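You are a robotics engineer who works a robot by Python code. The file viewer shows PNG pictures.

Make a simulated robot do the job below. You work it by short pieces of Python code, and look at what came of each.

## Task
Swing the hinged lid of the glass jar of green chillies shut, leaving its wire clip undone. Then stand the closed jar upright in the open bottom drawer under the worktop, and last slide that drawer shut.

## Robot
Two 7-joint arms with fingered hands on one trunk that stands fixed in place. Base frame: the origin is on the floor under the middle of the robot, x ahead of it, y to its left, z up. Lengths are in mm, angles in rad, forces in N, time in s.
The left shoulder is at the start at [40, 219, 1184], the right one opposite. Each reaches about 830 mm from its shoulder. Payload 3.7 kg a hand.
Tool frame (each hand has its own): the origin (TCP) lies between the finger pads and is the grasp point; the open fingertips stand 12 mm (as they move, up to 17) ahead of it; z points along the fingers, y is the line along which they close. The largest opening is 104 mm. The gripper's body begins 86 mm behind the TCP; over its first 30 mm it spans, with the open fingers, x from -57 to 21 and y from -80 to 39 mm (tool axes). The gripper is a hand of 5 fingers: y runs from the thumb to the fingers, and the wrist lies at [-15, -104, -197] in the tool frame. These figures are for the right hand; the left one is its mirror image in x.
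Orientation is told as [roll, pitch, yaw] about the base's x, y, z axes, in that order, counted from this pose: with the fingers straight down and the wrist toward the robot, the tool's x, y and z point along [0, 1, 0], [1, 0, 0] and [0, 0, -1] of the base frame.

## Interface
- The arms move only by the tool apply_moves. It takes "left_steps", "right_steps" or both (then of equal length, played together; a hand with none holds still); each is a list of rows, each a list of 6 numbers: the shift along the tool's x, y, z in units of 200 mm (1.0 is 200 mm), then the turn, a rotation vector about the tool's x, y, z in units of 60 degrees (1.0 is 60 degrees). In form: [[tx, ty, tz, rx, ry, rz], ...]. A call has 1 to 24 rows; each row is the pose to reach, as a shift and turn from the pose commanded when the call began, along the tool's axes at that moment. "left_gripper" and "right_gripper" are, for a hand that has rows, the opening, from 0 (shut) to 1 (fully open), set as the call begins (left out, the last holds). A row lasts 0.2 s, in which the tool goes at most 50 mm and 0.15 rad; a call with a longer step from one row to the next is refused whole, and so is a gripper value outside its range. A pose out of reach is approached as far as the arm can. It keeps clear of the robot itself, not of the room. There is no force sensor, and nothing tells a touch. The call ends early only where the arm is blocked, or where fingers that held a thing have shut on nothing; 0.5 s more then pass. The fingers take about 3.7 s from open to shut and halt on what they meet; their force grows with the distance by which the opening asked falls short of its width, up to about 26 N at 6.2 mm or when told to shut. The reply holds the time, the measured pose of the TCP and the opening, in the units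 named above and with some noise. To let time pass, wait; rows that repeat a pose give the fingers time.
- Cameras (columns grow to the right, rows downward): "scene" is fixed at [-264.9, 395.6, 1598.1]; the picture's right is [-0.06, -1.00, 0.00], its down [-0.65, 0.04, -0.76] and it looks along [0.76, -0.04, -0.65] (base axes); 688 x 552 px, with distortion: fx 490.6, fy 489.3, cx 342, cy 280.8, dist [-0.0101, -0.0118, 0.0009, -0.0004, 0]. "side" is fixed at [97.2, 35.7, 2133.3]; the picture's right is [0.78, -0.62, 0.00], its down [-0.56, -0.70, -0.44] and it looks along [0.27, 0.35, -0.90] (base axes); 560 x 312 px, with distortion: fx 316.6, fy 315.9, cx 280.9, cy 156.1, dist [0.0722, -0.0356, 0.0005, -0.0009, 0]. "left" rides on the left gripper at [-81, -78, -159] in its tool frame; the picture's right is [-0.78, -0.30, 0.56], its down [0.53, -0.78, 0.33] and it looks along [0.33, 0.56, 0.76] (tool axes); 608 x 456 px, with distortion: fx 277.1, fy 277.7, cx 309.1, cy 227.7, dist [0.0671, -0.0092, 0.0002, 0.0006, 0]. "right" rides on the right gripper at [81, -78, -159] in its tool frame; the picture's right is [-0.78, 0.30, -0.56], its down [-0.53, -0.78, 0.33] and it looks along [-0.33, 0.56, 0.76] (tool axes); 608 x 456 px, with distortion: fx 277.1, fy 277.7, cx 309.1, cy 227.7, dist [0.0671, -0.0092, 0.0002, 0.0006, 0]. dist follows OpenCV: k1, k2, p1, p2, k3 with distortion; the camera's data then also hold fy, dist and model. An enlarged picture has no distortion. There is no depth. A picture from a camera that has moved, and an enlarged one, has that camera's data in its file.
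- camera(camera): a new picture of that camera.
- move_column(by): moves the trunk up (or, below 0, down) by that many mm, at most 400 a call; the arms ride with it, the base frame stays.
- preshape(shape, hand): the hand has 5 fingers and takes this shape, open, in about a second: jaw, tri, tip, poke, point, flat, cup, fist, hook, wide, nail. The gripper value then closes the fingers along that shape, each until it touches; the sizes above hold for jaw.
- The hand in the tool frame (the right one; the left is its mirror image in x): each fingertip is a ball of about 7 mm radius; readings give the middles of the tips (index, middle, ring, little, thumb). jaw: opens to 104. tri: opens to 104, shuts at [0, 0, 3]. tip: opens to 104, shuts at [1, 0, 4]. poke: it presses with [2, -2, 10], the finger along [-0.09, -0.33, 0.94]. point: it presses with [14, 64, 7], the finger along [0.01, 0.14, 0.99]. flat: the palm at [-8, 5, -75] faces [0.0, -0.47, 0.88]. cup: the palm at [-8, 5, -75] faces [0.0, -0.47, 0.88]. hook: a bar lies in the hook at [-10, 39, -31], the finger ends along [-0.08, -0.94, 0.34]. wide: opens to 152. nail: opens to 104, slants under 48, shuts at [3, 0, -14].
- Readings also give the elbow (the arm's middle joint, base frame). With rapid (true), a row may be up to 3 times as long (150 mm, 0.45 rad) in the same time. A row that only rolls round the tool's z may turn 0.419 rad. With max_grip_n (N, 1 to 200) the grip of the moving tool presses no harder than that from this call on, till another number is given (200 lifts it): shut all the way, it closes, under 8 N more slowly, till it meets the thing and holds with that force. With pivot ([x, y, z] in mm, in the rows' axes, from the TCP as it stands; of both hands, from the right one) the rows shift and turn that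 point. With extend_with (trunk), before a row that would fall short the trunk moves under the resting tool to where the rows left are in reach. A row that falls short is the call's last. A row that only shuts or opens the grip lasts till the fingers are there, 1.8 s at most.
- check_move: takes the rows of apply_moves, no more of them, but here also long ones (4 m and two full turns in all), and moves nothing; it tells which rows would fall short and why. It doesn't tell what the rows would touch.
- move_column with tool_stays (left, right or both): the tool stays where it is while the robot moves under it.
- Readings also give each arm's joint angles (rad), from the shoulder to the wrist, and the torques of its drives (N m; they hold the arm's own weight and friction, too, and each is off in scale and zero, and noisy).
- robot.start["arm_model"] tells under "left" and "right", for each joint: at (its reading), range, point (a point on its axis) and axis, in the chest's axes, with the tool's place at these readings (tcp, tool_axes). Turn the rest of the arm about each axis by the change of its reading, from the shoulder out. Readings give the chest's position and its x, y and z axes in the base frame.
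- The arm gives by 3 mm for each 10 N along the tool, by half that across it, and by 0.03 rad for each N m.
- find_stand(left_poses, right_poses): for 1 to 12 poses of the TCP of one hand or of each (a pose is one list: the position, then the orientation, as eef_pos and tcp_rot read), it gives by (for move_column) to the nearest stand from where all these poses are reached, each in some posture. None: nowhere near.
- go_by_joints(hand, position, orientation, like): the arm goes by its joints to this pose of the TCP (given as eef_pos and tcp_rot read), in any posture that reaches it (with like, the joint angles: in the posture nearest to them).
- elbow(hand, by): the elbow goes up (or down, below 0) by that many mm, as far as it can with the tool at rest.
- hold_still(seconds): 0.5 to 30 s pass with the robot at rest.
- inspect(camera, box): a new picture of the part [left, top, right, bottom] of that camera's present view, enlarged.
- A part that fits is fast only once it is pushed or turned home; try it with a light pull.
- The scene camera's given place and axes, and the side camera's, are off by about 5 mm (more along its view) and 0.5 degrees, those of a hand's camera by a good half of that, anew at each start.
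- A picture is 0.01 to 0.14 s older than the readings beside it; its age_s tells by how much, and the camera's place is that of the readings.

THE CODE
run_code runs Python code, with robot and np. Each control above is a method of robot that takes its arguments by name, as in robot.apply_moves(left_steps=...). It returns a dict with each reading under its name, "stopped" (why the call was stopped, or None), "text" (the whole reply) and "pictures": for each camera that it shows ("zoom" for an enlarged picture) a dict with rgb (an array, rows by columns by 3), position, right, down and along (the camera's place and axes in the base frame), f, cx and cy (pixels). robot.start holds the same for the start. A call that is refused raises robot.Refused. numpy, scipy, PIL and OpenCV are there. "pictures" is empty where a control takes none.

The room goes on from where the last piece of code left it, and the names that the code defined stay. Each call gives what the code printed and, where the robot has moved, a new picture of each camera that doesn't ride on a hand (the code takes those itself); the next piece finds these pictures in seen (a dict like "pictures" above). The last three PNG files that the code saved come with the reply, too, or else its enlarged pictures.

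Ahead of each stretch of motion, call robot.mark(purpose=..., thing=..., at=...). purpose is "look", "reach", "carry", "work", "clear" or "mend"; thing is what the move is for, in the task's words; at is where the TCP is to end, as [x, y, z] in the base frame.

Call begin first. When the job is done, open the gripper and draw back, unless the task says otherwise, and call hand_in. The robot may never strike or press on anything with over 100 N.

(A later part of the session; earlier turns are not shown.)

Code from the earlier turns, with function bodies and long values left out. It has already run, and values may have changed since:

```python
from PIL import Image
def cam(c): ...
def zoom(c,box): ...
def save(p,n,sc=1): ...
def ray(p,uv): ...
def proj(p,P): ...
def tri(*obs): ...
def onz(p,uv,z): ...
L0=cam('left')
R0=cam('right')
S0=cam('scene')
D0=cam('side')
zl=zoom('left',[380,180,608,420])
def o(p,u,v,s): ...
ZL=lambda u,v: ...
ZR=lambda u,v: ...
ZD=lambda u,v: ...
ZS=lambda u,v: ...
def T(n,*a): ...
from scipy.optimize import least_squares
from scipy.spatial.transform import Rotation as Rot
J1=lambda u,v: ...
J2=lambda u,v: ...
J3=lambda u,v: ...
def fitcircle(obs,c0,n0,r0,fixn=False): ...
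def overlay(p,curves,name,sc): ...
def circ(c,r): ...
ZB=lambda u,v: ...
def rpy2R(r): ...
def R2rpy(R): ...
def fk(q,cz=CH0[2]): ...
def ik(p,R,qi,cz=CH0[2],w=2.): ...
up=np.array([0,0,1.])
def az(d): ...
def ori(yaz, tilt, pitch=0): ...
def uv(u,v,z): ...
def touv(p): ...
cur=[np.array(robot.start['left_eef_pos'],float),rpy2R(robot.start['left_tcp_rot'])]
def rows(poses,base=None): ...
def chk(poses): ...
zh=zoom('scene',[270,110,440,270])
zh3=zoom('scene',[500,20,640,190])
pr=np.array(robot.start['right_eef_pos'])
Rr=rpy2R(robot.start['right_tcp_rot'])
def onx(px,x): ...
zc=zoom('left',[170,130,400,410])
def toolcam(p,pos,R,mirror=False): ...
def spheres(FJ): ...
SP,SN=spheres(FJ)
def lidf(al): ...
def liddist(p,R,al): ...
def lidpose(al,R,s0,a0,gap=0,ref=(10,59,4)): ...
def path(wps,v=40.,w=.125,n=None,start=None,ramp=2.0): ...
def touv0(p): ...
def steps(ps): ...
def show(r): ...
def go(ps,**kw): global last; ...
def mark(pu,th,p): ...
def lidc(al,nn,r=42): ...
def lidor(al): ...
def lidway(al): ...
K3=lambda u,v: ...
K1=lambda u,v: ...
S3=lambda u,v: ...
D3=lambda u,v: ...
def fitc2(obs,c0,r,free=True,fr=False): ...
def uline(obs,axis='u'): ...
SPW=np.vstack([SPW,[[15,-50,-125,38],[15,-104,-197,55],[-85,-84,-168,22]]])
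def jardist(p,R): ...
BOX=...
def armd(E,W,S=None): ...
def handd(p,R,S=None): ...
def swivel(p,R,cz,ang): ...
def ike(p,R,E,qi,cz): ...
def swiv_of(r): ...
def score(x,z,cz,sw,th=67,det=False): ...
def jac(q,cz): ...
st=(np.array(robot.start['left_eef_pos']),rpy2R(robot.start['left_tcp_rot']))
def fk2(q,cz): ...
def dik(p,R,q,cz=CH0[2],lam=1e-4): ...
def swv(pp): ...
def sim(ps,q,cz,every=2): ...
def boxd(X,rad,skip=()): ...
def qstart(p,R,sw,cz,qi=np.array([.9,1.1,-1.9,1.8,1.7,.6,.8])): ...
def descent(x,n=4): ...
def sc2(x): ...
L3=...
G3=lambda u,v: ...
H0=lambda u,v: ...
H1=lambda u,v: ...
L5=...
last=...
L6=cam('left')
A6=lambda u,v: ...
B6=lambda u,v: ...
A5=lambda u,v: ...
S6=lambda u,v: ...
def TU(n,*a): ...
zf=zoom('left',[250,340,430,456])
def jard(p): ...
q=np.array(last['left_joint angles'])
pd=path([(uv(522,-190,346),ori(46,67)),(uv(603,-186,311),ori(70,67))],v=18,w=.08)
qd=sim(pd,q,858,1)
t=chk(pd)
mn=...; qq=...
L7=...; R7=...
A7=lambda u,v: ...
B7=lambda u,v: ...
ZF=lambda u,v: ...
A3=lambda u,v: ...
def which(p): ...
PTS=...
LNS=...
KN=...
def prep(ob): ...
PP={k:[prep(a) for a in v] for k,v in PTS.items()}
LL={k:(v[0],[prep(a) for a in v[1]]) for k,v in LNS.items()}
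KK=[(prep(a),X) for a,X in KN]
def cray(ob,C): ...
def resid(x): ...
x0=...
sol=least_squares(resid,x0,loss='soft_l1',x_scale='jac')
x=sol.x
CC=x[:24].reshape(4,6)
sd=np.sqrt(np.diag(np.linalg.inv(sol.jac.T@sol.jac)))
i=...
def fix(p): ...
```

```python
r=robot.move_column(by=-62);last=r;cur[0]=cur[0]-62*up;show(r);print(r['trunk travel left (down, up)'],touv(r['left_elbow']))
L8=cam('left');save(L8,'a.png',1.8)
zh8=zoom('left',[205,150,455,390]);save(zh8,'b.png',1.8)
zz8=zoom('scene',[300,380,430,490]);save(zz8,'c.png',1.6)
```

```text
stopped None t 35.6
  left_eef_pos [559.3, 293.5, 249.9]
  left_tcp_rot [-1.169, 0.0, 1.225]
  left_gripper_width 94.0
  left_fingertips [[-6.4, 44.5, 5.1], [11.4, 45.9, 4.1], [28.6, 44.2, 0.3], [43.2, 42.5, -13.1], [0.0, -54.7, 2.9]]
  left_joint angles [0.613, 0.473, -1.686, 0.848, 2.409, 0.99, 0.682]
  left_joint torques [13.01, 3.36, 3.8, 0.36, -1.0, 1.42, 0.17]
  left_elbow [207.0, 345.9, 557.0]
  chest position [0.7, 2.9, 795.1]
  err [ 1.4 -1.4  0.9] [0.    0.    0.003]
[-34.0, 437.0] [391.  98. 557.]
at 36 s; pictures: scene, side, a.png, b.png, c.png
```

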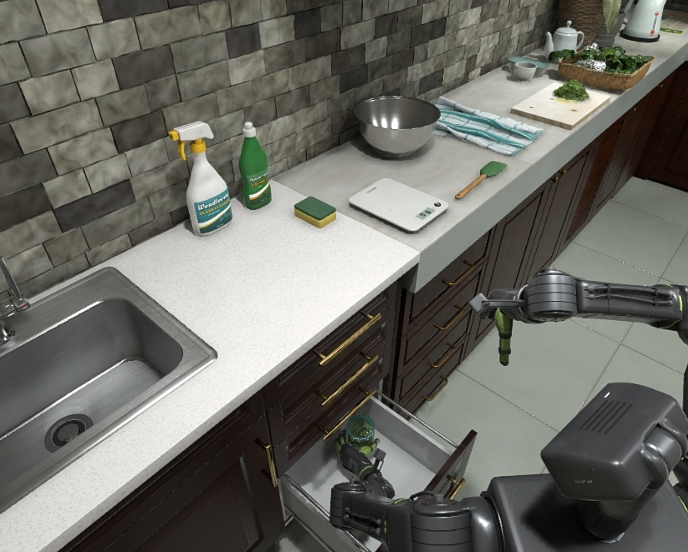

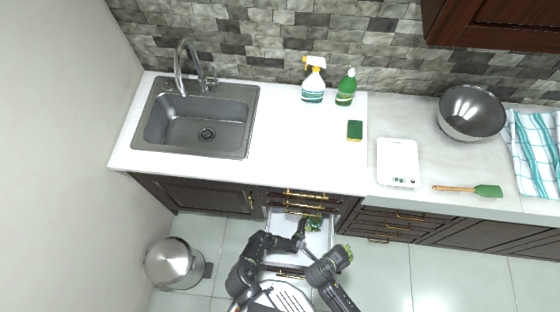

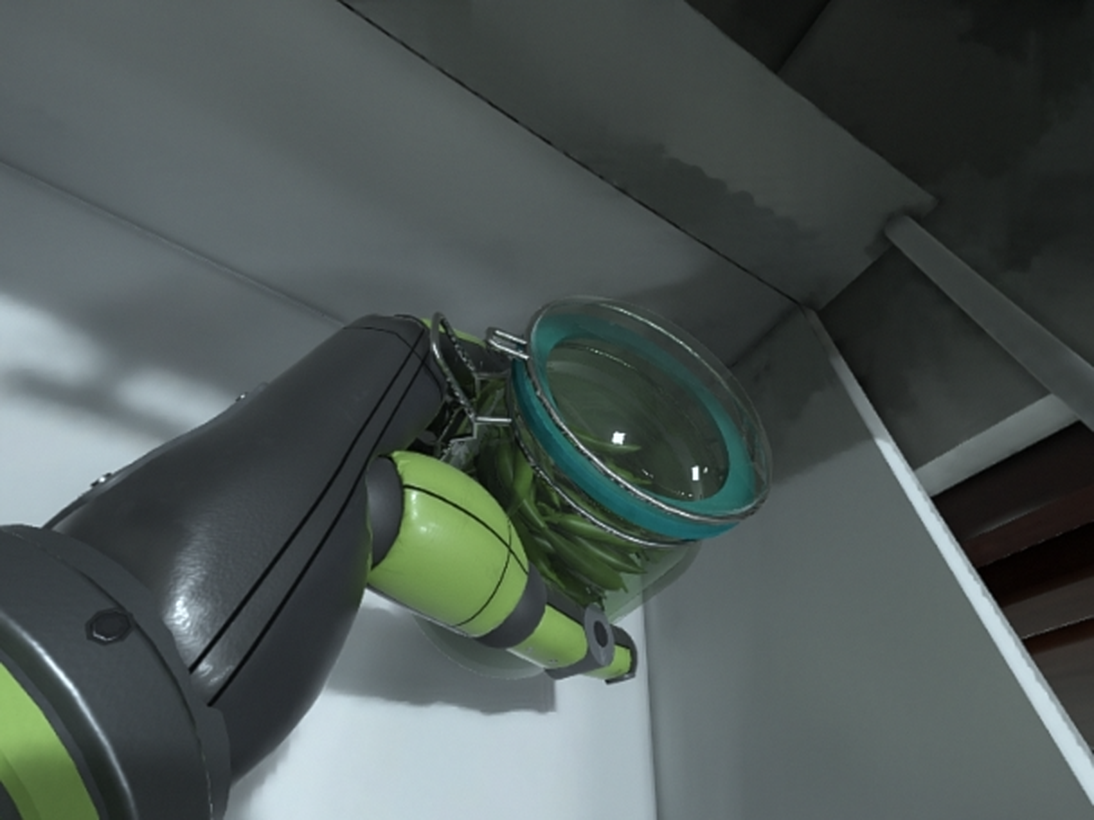

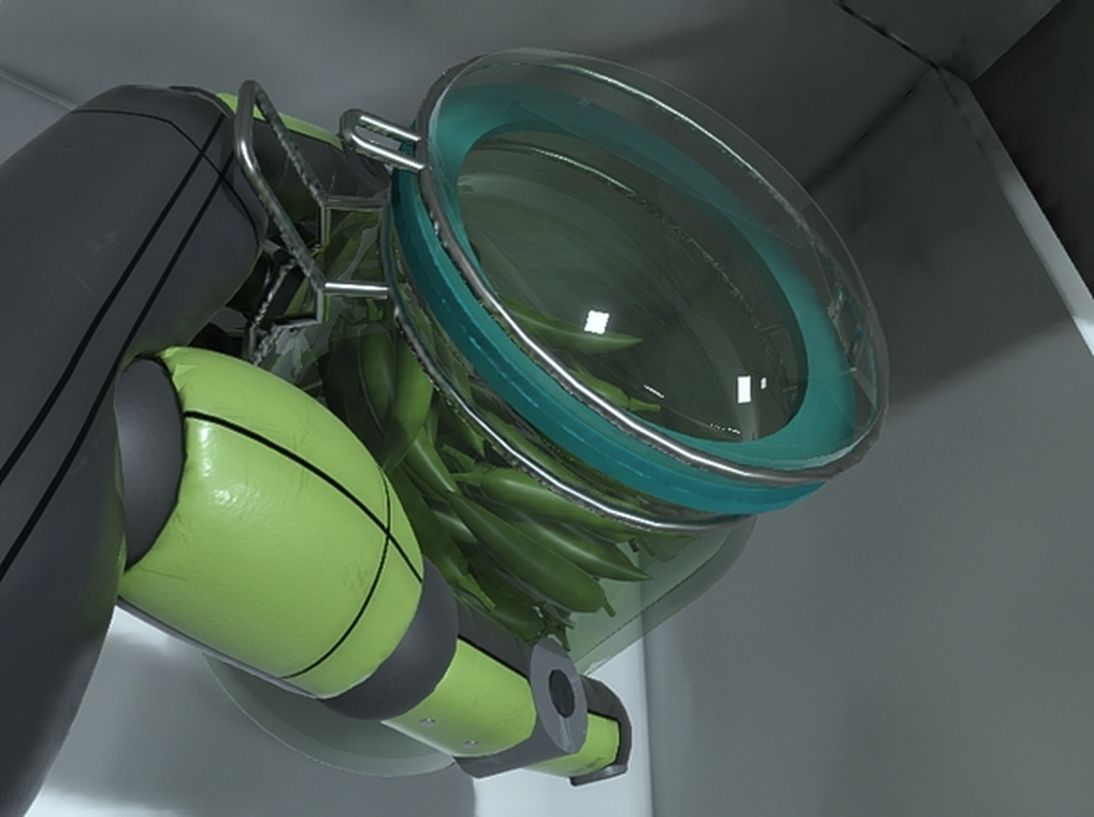

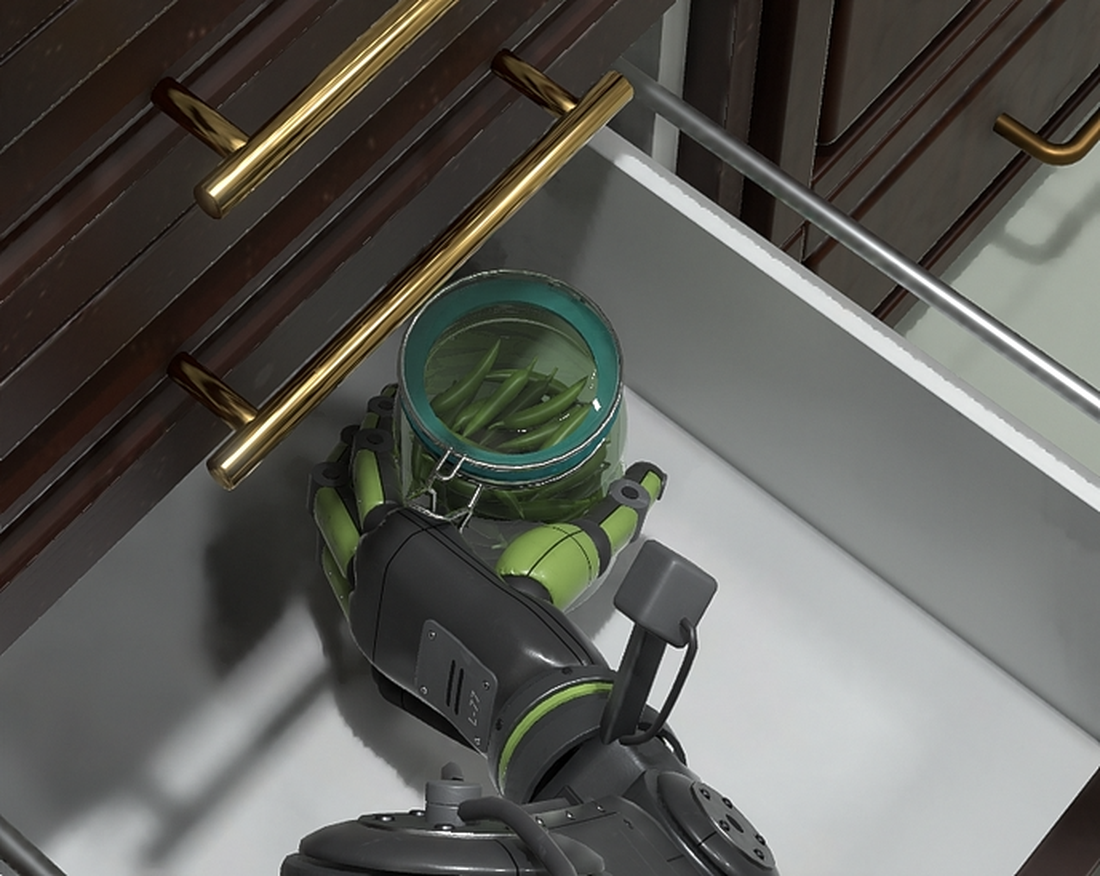

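```python
F=lambda p,u,v,s=1.8:o(fix(p),u,v,s)
print('floorR',uline([F(L8,648,660),F(L8,657,815),F(L7,581,690),F(L7,578,810),F(L5,345,658),F(L5,418,812),F(zf,425,552)]))
print('floorB',uline([F(L8,0,160),F(L8,340,321),F(L7,8,267),F(L7,275,376),F(L6,0,414),F(L6,280,374)],'v'))
print('backtop',uline([F(L8,340,0),F(L8,800,304),F(L7,30,0),F(L7,556,296),F(L6,0,224),F(L6,378,244)],'v'))
print('wall top inner',uline([F(L8,803,308),F(L8,1090,775),F(L7,752,525),F(L7,833,818),F(zf,861,373),F(zf,665,103)]))
for z in [180,185,190]: print(z,touv(onz(*F(L8,648,660),z)),touv(onz(*F(L8,657,815),z)),touv(onz(*F(L8,0,160),z)),touv(onz(*F(L8,340,321),z)))
print(touv(onz(*F(L8,801,305),325)))
```

```text
floorR (array([-268.9,  194.6]), array([-0.2,  0.3,  0.2,  0.1, -1.8,  1.7, -0.2]))
floorB (array([717. , 187.7]), array([-0.1, -0.1,  0.5,  0.2,  0. , -0.5]))
backtop (array([720.7, 325.8]), array([-0.4,  0.6, -0.4, -0. ,  0.2,  0.1]))
wall top inner (array([-271.9,  328.6]), array([ 0.3, -0.7,  0.5,  1.1, -0.1, -1.1]))
180 [ 592. -281.  180.] [ 534. -280.  180.] [726.  86. 180.] [726. -71. 180.]
185 [ 590. -277.  185.] [ 532. -276.  185.] [720.  81. 185.] [720. -72. 185.]
190 [ 587. -273.  190.] [ 531. -272.  190.] [714.  76. 190.] [714. -73. 190.]
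[ 725. -280.  325.]
at 36 s; pictures: none, as the robot has not moved
```

```python
def wristload(r):
    qq=np.array(r['left_joint angles']);a,b,pp,ax=fk2(qq,r['chest position'][2]);Jz=(np.cross(ax,a-pp)/1000)[:,2];tq=np.array(r['left_joint torques'])
    return Jz[4:6]@tq[4:6]/(Jz[4:6]@Jz[4:6])
w0=wristload(last);print('ref',w0)
p=cur[0].copy();R=cur[1]
r=go([(p-h*up,R) for h in [2.5,6,9,11,12]]);print('dF',wristload(r)-w0)
for k in range(3):
    if r['stopped'] or wristload(r)-w0<-2.5: break
    p=cur[0].copy();r=go([(p-2.5*up,R)]);print('dF',wristload(r)-w0)
zh9=zoom('left',[205,150,455,390]);save(zh9,'b.png',1.8)
zz9=zoom('scene',[300,380,430,490]);save(zz9,'c.png',1.6)
```

```text
ref 9.205423290967145
stopped None t 37.5
  left_eef_pos [559.9, 296.3, 236.9]
  left_tcp_rot [-1.169, 0.0, 1.225]
  left_gripper_width 94.1
  left_fingertips [[-4.6, 44.8, 5.0], [11.4, 45.9, 4.1], [28.6, 44.2, 0.3], [43.2, 42.5, -13.1], [0.0, -54.7, 2.9]]
  left_joint angles [0.597, 0.417, -1.688, 0.728, 2.374, 0.948, 0.744]
  left_joint torques [13.95, 2.81, 3.36, 0.47, -0.89, 1.51, 0.14]
  left_elbow [204.4, 328.6, 549.0]
  chest position [0.8, 2.9, 795.1]
  err [ 2.   1.4 -0.1] [0.    0.    0.003]
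dF 0.03665095452054601
stopped None t 38.0
  left_eef_pos [560.8, 294.5, 236.0]
  left_tcp_rot [-1.17, -0.002, 1.224]
  left_gripper_width 94.1
  left_fingertips [[-4.6, 44.8, 5.0], [11.4, 45.9, 4.1], [26.8, 45.6, 0.9], [43.2, 42.5, -13.1], [0.0, -54.2, 3.6]]
  left_joint angles [0.595, 0.41, -1.688, 0.717, 2.37, 0.948, 0.749]
  left_joint torques [10.9, 3.38, 2.87, 0.13, -0.27, 1.04, 0.03]
  left_elbow [203.8, 329.8, 549.6]
  chest position [0.5, 2.6, 795.2]
  err [ 2.9 -0.4  1.5] [ 0.002 -0.001  0.002]
dF -3.6188045944606246
at 38 s; pictures: scene, side, b.png, c.png
```

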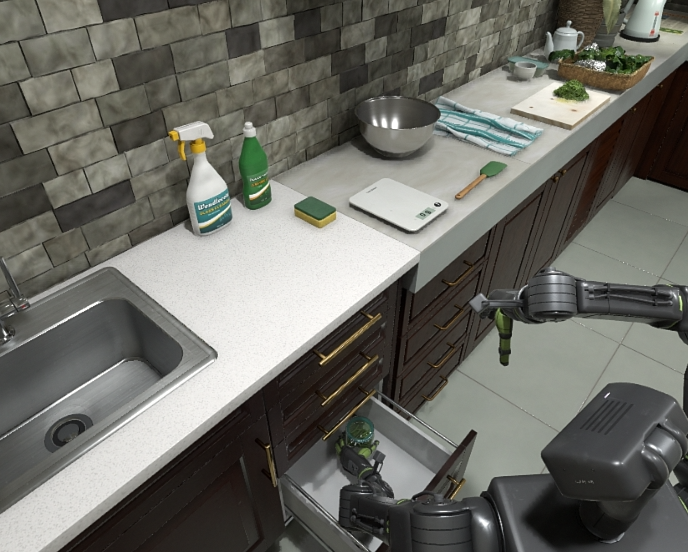

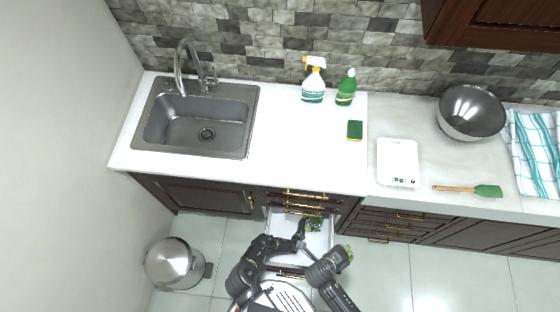

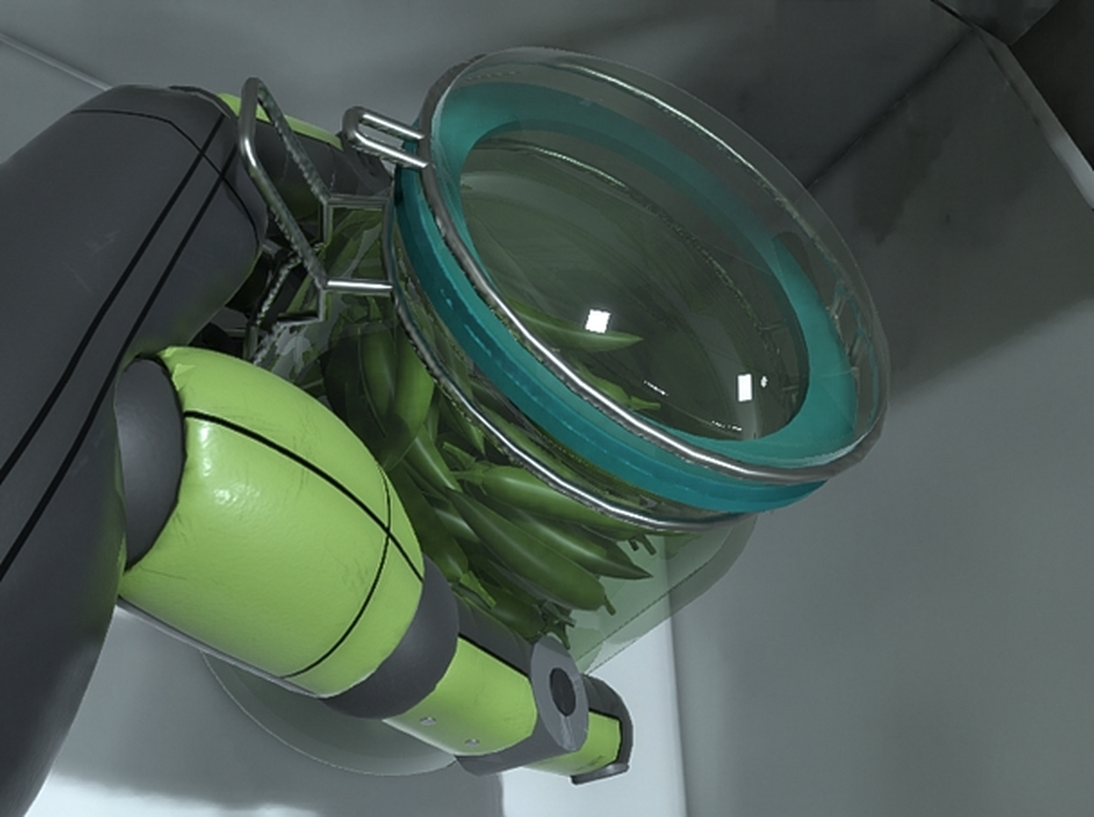

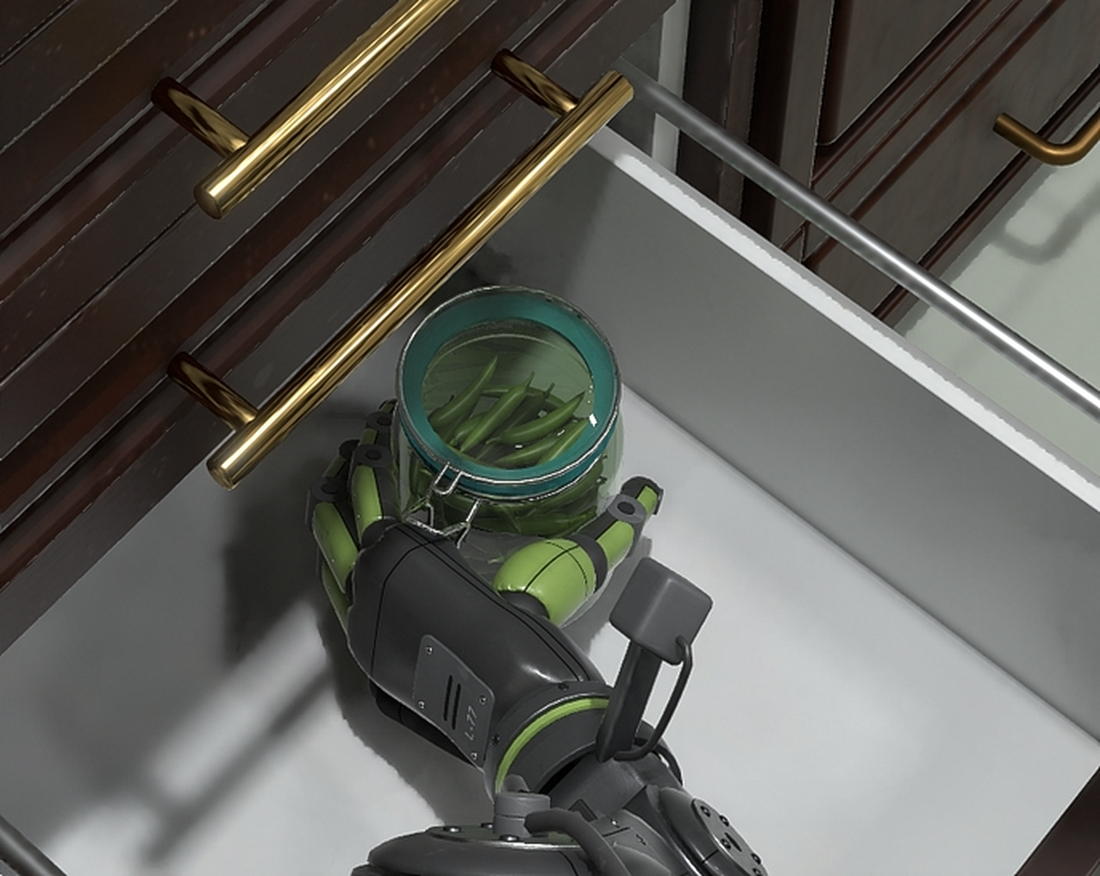

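```python
mark('clear','closed glass jar of green chillies',uv(450,-165,500))
r=go([(cur[0],cur[1])],left_gripper=.95)
zh10=zoom('left',[205,150,455,390]);save(zh10,'a.png',1.8)
zr10=zoom('right',[0,300,260,456]);save(zr10,'b.png',1.8)
zd10=zoom('side',[200,215,380,312]);save(zd10,'c.png',2.2)
print(tri(ZL(933,590),ZR(190,722),D3(392,652)))
```

```text
stopped None t 39.5
  left_eef_pos [559.6, 295.1, 234.8]
  left_tcp_rot [-1.17, 0.0, 1.225]
  left_gripper_width 143.2
  left_fingertips [[-6.0, 79.6, -10.4], [11.6, 79.3, -10.6], [28.3, 79.9, -13.9], [45.1, 74.8, -33.7], [0.5, -79.9, -11.1]]
  left_joint angles [0.592, 0.407, -1.688, 0.709, 2.367, 0.944, 0.756]
  left_joint torques [11.64, 3.08, 2.57, 0.35, -0.53, 0.88, -0.07]
  left_elbow [207.9, 327.3, 549.7]
  chest position [0.4, 2.7, 795.1]
  err [1.7 0.2 0.3] [-0.    -0.001  0.003]
(array([132.8, 159.9, 249.6]), [3.8, 8.4, 6.4])
at 40 s; pictures: scene, side, a.png, b.png, c.png
```

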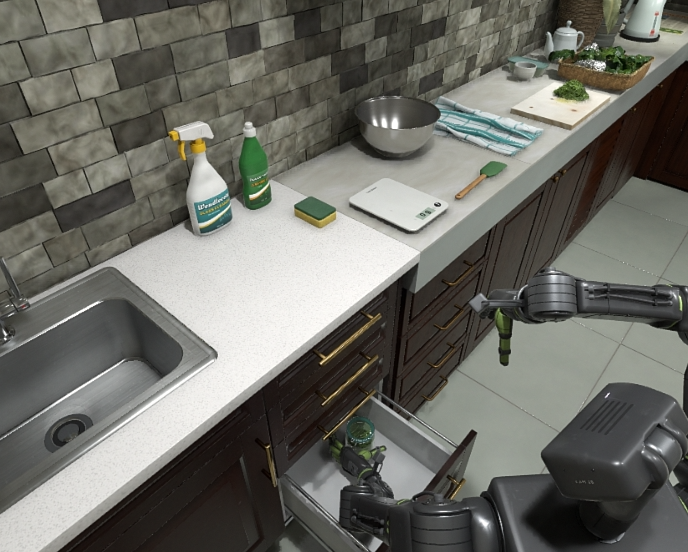

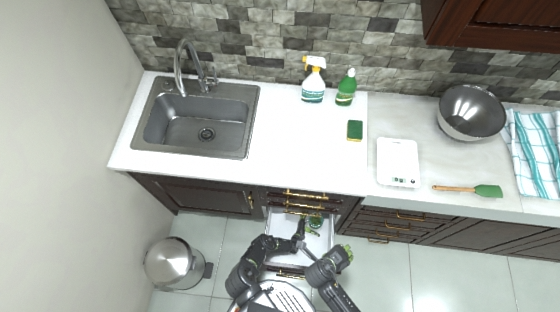

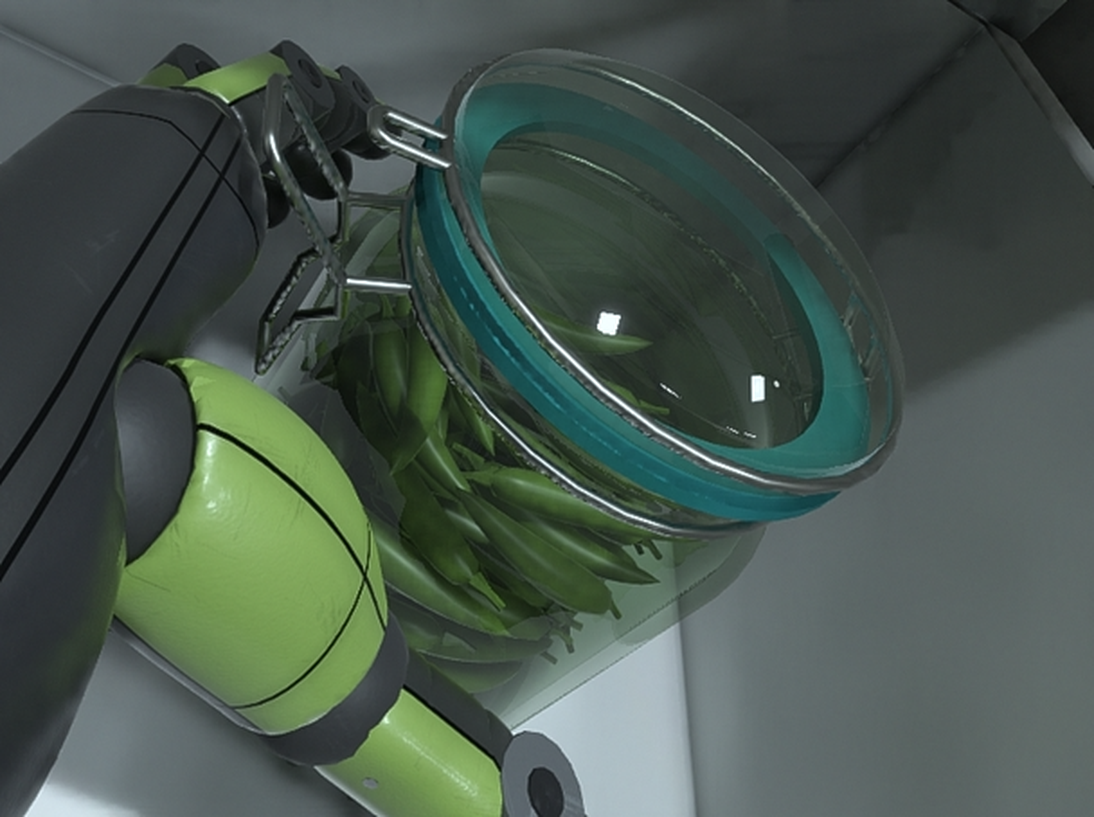

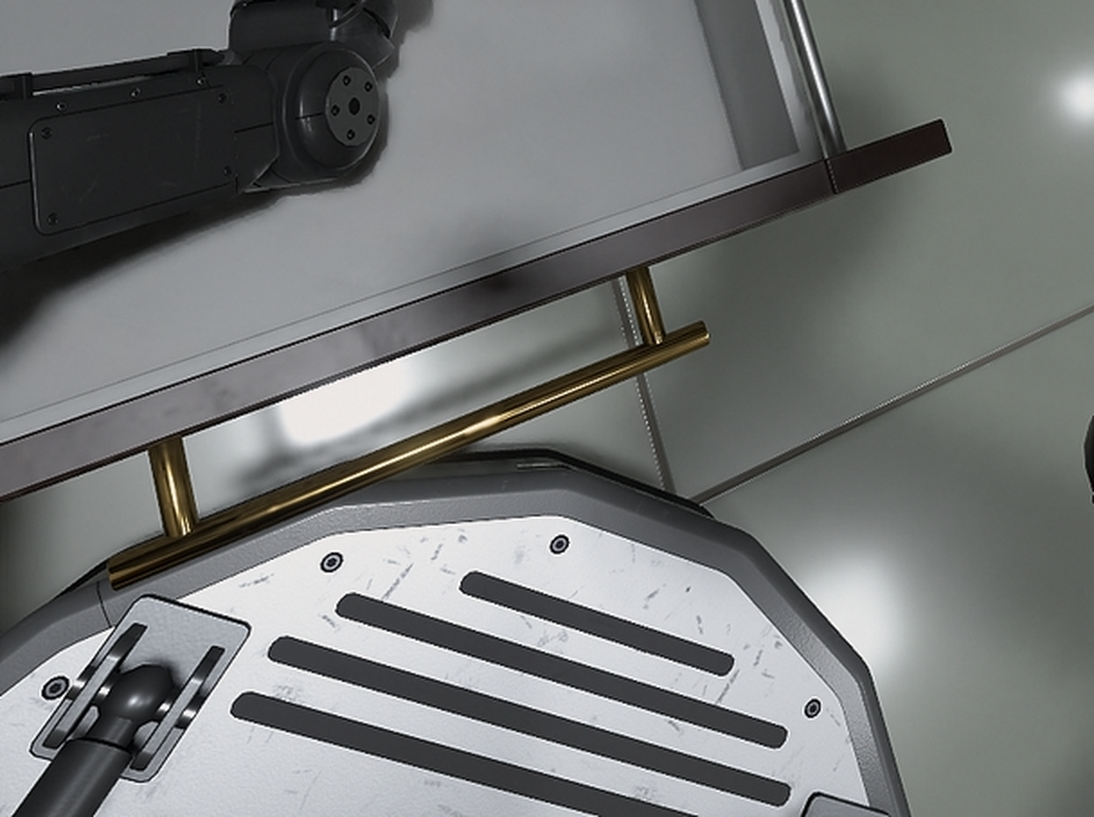

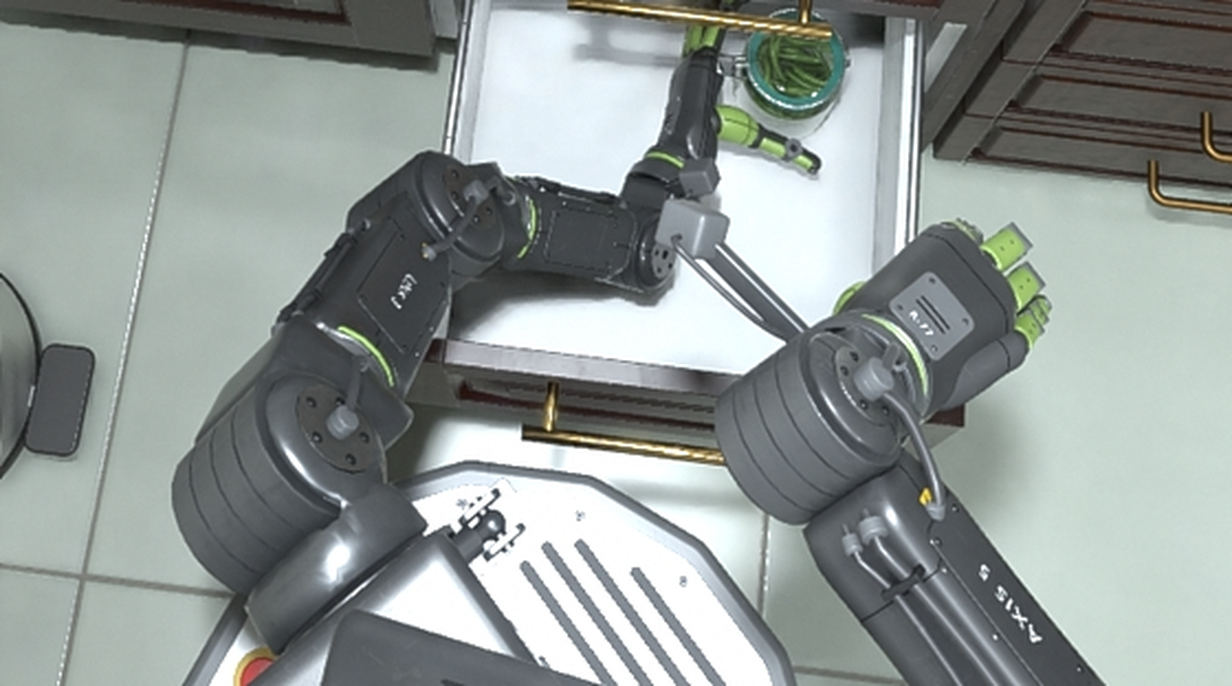

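```python
print('ball',tri(F(zr10,140,693),F(zd10,492,524,2.2),F(R0,88,652,1.6),F(zl,933,590,1.6)))
def plane(a,b):
    O,d=ray(*a);_,d2=ray(*b);n=np.cross(d,d2);return n/np.linalg.norm(n)
n1=plane(F(R0,88,652,1.6),F(R0,33,728,1.6));n2=plane(F(zd10,492,524,2.2),F(zd10,458,548,2.2));n3=plane(F(zl,933,590,1.6),F(zl,968,632,1.6));n4=plane(F(zr10,140,693),F(zr10,53,815))
d=np.linalg.svd(np.array([n1,n2,n3,n4]))[2][-1];print('strut dir',d*np.sign(d[2]))
for z in [830,860,890]: print(z,onz(*F(zd10,450,535,2.2),z),onz(*F(S0,566,295,1),z+389))
for x_ in [60,90,120]:
    O,d_=ray(*F(S0,556,540,1));print('torso low corner',O+d_*(x_-O[0])/d_[0])
save(Image.fromarray(R0['rgb'][330:,:230]).resize((1150,630),Image.LANCZOS).__array__(),'a.png')
save(Image.fromarray(S0['rgb'][270:,420:]).resize((804,846),Image.LANCZOS).__array__(),'b.png')
```

```text
ball (array([128.8, 161.9, 271. ]), [1.4, 1.1, 2.7, 0.4])
strut dir [-0.91460181  0.01964717  0.40387811]
830 [ 98.4 134.1 830. ] [ 133.8  112.  1219. ]
860 [ 98.3 131.8 860. ] [ 102.   134.4 1249. ]
890 [ 98.3 129.6 890. ] [  70.3  156.8 1279. ]
torso low corner [ 60.          -2.30755903 695.34465266]
torso low corner [ 90.         -38.53656991 613.14339446]
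torso low corner [120.         -74.7655808  530.94213626]
Traceback (most recent call last):
  File "code41", line 10, in <module>
    save(Image.fromarray(R0['rgb'][330:,:230]).resize((1150,630),Image.LANCZOS).__array__(),'a.png')
         ^^^^^^^^^^^^^^^^^^^^^^^^^^^^^^^^^^^^^^^^^^^^^^^^^^^^^^^^^^^^^^^^^^^^^^^^^^^^^^^^
AttributeError: 'Image' object has no attribute '__array__'
at 40 s; pictures: none, as the robot has not moved
```

```python
save(R0['rgb'][330:,:230],'a.png',5)
save(S0['rgb'][270:,420:],'b.png',3)
save(D0['rgb'][240:,190:350],'c.png',7)
for px in [(108,698),(222,722),(60,722),(268,695)]: print(px,onz(*F(R0,*px,1.6),255))
```

```text
(108, 698) [ 73.9  91.4 255. ]
(222, 722) [  79.1 -106.   255. ]
(60, 722) [ 33.4 133.1 255. ]
(268, 695) [ 133.1 -163.3  255. ]
at 40 s; pictures: a.png, b.png, c.png
```

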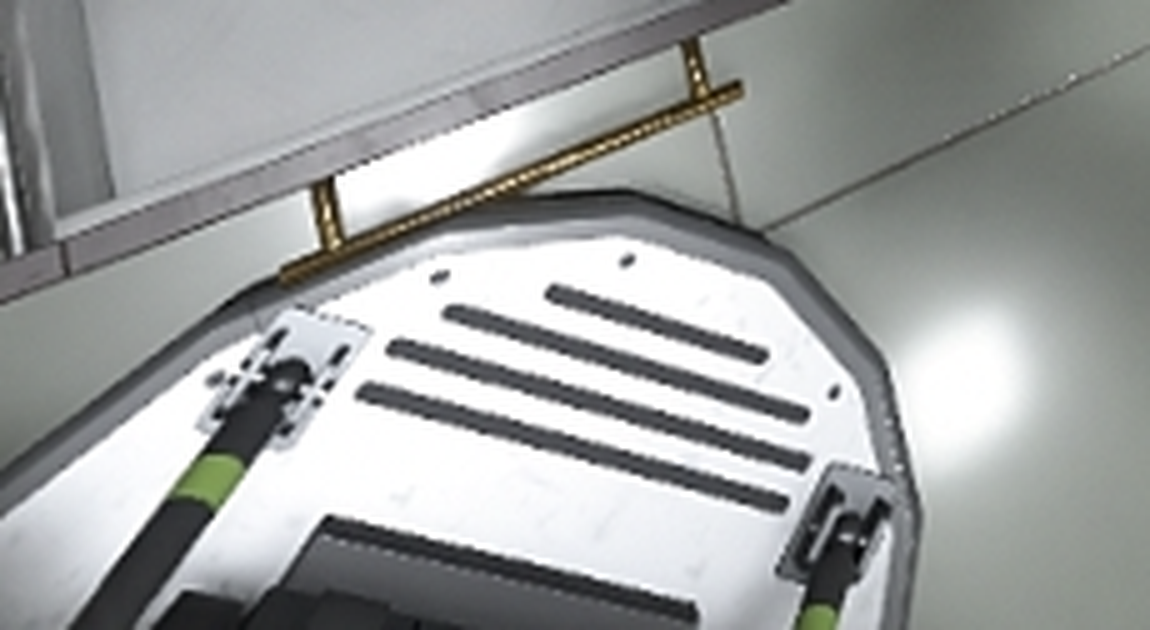

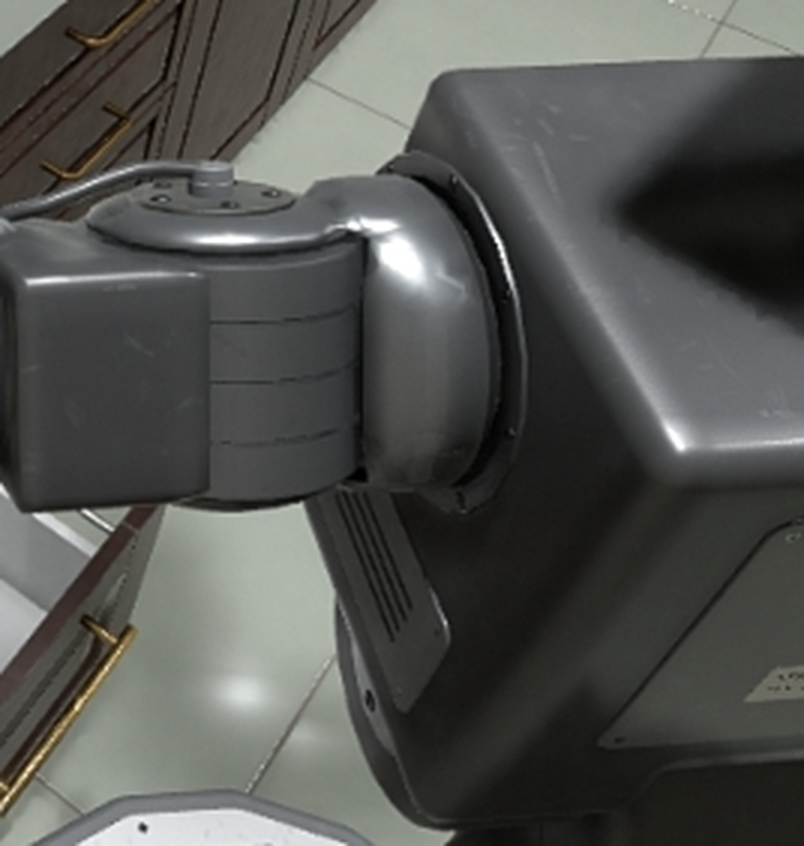

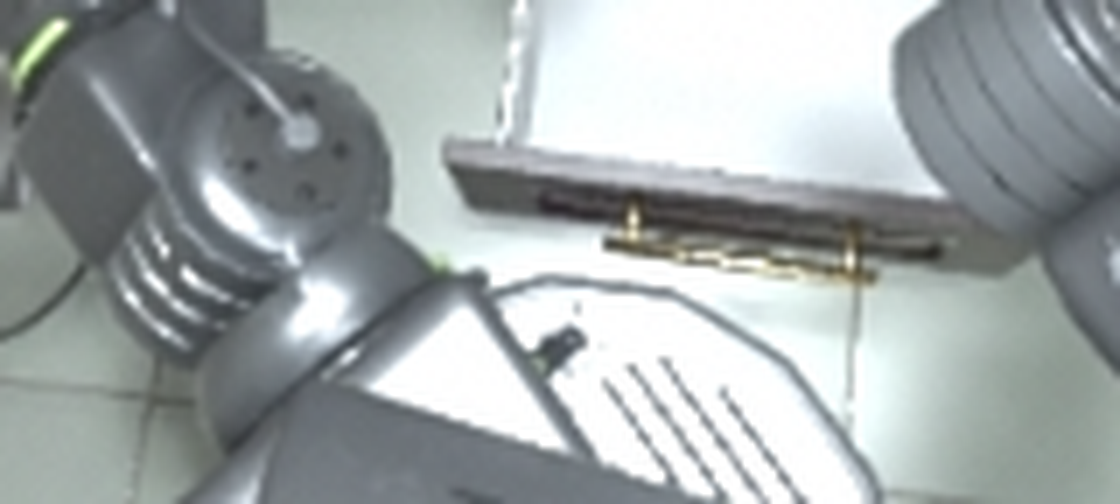

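```python
print('placed',fitc2([o(fix(zh10),*a,1.8) for a in [(448,145),(470,228),(525,322),(600,402),(700,465),(800,491),(870,467),(495,68),(600,68),(715,135),(815,240)]],[560,295,300],43))
JD=np.array([560.5,294,0]);fvD=az(-34);avD=az(56)
CLIPD=np.array([JD-fvD*r_+avD*a+up*(z-715) for r_,z in [(67,1014),(60,1006),(50,997),(47,985),(52,966)] for a in [-9,0,9]])
def jarD(p,R):
    X=SPW[:,:3]@R.T+p;r_=np.hypot(*(X[:,:2]-JD[:2]).T)
    d=np.hypot(np.maximum(r_-44.5,0),np.maximum(X[:,2]-309,0))-SPW[:,3]
    dc=np.linalg.norm(X[:,None]-CLIPD[None],axis=2).min(1)-SPW[:,3]
    return int(d.min()),int(dc.min())
def bodyd(p,R,pp,S):
    S=np.vstack([S,[[15,-50,-125,38],[-85,-84,-168,22]]]);t=np.linspace(0,1,8)[:,None]
    X=np.vstack([S[:,:3]@R.T+p,pp[5]+(pp[3]-pp[5])*t]);rad=np.r_[S[:,3],np.full(8,52.)]
    d=np.linalg.norm(np.maximum(0,np.maximum([-200,-110]-X[:,:2],X[:,:2]-[100,110])),axis=1)-rad
    st_=np.array([129,162,271])+np.linspace(0,350,15)[:,None]*np.array([-.915,0,.404])
    return int(min(d.min(),(np.linalg.norm(X[:,None]-st_,axis=2).min(1)-rad-25).min()))
def sim2(ps,q,cz,S,every=1):
    for i,(p,R) in enumerate(ps):
        q,e,pp=dik(p,R,q,cz)
        if i%every==0 or i==len(ps)-1: print(touv(p),'E',touv(pp[3]),'sw',int(swv(pp)),q.round(2),round(e),armd(pp[3],pp[5]),handd(p,R,S),jarD(p,R),bodyd(p,R,pp,S))
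    return q
q=np.array(last['left_joint angles']);print(touv(cur[0]))
SW_=SPW[:-3]
pw=path([(uv(590,-167,254),ori(70,67)),(uv(572,-165,318),ori(66,67)),(uv(505,-172,370),ori(44,67)),(uv(440,-160,450),ori(28,67)),(uv(405,-125,505),ori(30,67))],v=[14,24,30,35,35],w=.12)
print(steps(pw));qw=sim2(pw,q,795,SW_)
pw2=path([(uv(250,40,505),ori(52,67)),(uv(222,50,465),ori(56,67)),(uv(228,50,402),ori(56,67))],v=35,start=pw[-1])
print(steps(pw2));qw2=sim2(pw2,qw,795,SP)
pw3=path([(uv(555,50,402),ori(56,67))],v=35,start=pw2[-1]);qw3=sim2(pw3,qw2,795,SP,3)
```

```text
placed (array([560.7, 293.8, 296.5]), array([ 0.1, -2.1]), np.float64(43.0), np.float64(0.6))
[ 603. -186.  234.]
(16, np.float64(34.9), 0.113)
[ 602. -183.  235.] E [384.  95. 546.] sw 102 [ 0.59  0.43 -1.69  0.77  2.37  0.97  0.73] 0 (25.1, 'railL') (33.1, 'back') (18, 10) 155
[ 597. -175.  240.] E [390. 108. 550.] sw 102 [ 0.58  0.48 -1.68  0.86  2.38  1.    0.7 ] 1 (18.2, 'railL') (37.3, 'back') (26, 13) 152
[ 592. -168.  251.] E [399. 122. 556.] sw 102 [ 0.58  0.54 -1.68  0.97  2.4   1.05  0.66] 0 (14.9, 'railL') (43.1, 'back') (33, 14) 148
[ 586. -166.  266.] E [409. 136. 566.] sw 102 [ 0.59  0.6  -1.68  1.09  2.41  1.08  0.61] 0 (15.3, 'railL') (47.9, 'back') (31, 12) 147
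[ 581. -165.  290.] E [422. 153. 581.] sw 102 [ 0.62  0.68 -1.68  1.24  2.42  1.1   0.55] 0 (20.8, 'innerfront') (52.2, 'back') (28, 19) 152
[ 574. -165.  314.] E [432. 167. 594.] sw 102 [ 0.64  0.75 -1.68  1.38  2.44  1.13  0.49] 0 (27.9, 'innerfront') (58.1, 'back') (27, 19) 157
[ 562. -166.  331.] E [441. 183. 609.] sw 105 [ 0.66  0.82 -1.71  1.47  2.39  1.08  0.48] 0 (30.5, 'railL') (56.7, 'cab') (20, 19) 163
[ 541. -169.  345.] E [447. 196. 622.] sw 108 [ 0.69  0.87 -1.74  1.56  2.31  1.03  0.47] 0 (25.5, 'railL') (49.2, 'cab') (12, 16) 167
[ 518. -171.  359.] E [451. 207. 635.] sw 110 [ 0.71  0.93 -1.77  1.64  2.24  0.98  0.47] 0 (22.8, 'railL') (43.3, 'cab') (22, 26) 172
[ 497. -172.  378.] E [456. 220. 650.] sw 112 [ 0.74  0.99 -1.79  1.73  2.18  0.92  0.45] 0 (23.4, 'front') (38.2, 'cab') (40, 45) 183
[ 476. -169.  403.] E [459. 235. 668.] sw 113 [ 0.77  1.06 -1.81  1.84  2.15  0.86  0.42] 0 (23.7, 'front') (39.8, 'cab') (65, 74) 197
[ 454. -165.  430.] E [460. 252. 687.] sw 114 [ 0.81  1.14 -1.82  1.95  2.12  0.79  0.39] 0 (33.8, 'front') (45.5, 'handles') (95, 106) 197
[ 436. -158.  456.] E [458. 269. 705.] sw 114 [ 0.84  1.22 -1.83  2.06  2.11  0.74  0.35] 0 (47.7, 'front') (36.3, 'front') (124, 136) 193
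[ 419. -144.  481.] E [453. 285. 719.] sw 115 [ 0.85  1.29 -1.84  2.19  2.16  0.78  0.27] 0 (58.2, 'front') (43.8, 'front') (156, 166) 177
[ 408. -130.  499.] E [447. 300. 731.] sw 116 [ 0.85  1.35 -1.85  2.28  2.17  0.81  0.23] 0 (70.8, 'front') (57.5, 'handles') (181, 188) 168
[ 405. -125.  505.] E [445. 306. 736.] sw 117 [ 0.84  1.37 -1.85  2.31  2.17  0.82  0.22] 0 (75.7, 'front') (60.6, 'handles') (189, 196) 165
(12, np.float64(346.5), 0.684)
[ 398. -115.  505.] E [442. 310. 738.] sw 120 [ 0.82  1.39 -1.87  2.34  2.14  0.85  0.22] 1 (74.2, 'front') (59.2, 'front') (195, 201) 160
[379. -88. 505.] E [435. 321. 742.] sw 129 [ 0.74  1.43 -1.92  2.4   2.05  0.97  0.23] 0 (72.3, 'front') (56.8, 'front') (213, 218) 147
[354. -55. 505.] E [428. 329. 742.] sw 147 [ 0.63  1.44 -2.    2.46  1.93  1.13  0.24] 1 (76.3, 'front') (57.2, 'front') (242, 243) 134
[330. -26. 505.] E [424. 331. 733.] sw 176 [ 0.53  1.42 -2.08  2.49  1.81  1.31  0.23] 1 (92.3, 'front') (46.7, 'front') (273, 270) 119
[307.  -2. 505.] E [421. 329. 715.] sw -146 [ 0.42  1.37 -2.15  2.49  1.71  1.48  0.2 ] 1 (114.8, 'front') (37.8, 'front') (302, 298) 93
[285.  18. 505.] E [414. 325. 688.] sw -114 [ 0.31  1.28 -2.2   2.48  1.63  1.65  0.16] 1 (127.8, 'cabL') (30.3, 'front') (331, 324) 70
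[264.  33. 505.] E [402. 319. 657.] sw -92 [ 0.21  1.18 -2.22  2.46  1.57  1.81  0.1 ] 1 (138.2, 'doorh') (25.8, 'front') (357, 350) 52
[242.  43. 502.] E [383. 313. 625.] sw -76 [ 0.11  1.06 -2.22  2.41  1.52  1.94  0.04] 0 (150.3, 'doorh') (23.4, 'front') (379, 372) 36
[222.  50. 469.] E [356. 310. 595.] sw -67 [ 0.    0.95 -2.12  2.27  1.55  1.99  0.08] 1 (154.5, 'front') (15.9, 'front') (386, 379) 25
[223.  50. 438.] E [351. 303. 585.] sw -67 [ 0.01  0.91 -2.09  2.17  1.63  1.98  0.16] 0 (140.6, 'front') (13.6, 'front') (375, 367) 25
[226.  50. 411.] E [349. 297. 578.] sw -68 [ 0.02  0.88 -2.07  2.07  1.69  1.96  0.24] 0 (130.0, 'front') (10.2, 'front') (365, 356) 27
[228.  50. 402.] E [349. 296. 577.] sw -68 [ 0.02  0.88 -2.07  2.04  1.71  1.95  0.27] 1 (126.2, 'front') (8.1, 'front') (360, 351) 27
[236.  50. 402.] E [354. 297. 582.] sw -71 [ 0.04  0.9  -2.06  2.05  1.72  1.93  0.28] 0 (124.8, 'front') (-0.1, 'front') (355, 345) 32
[326.  50. 402.] E [401. 309. 643.] sw -122 [ 0.21  1.13 -2.04  2.1   1.82  1.73  0.45] 0 (90.4, 'front') (-10.0, 'front') (297, 283) 93
[424.  50. 402.] E [422. 322. 702.] sw -178 [ 0.38  1.32 -1.98  2.04  1.91  1.46  0.63] 0 (37.0, 'front') (-6.5, 'railL') (252, 235) 163
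[522.  50. 402.] E [427. 328. 732.] sw 158 [ 0.53  1.42 -1.9   1.88  1.94  1.17  0.81] 0 (54.1, 'front') (-6.5, 'railL') (235, 217) 236
[555.  50. 402.] E [429. 327. 736.] sw 153 [ 0.57  1.43 -1.87  1.81  1.94  1.08  0.87] 0 (75.1, 'front') (-8.8, 'cabL') (236, 218) 261
at 40 s; pictures: none, as the robot has not moved
```

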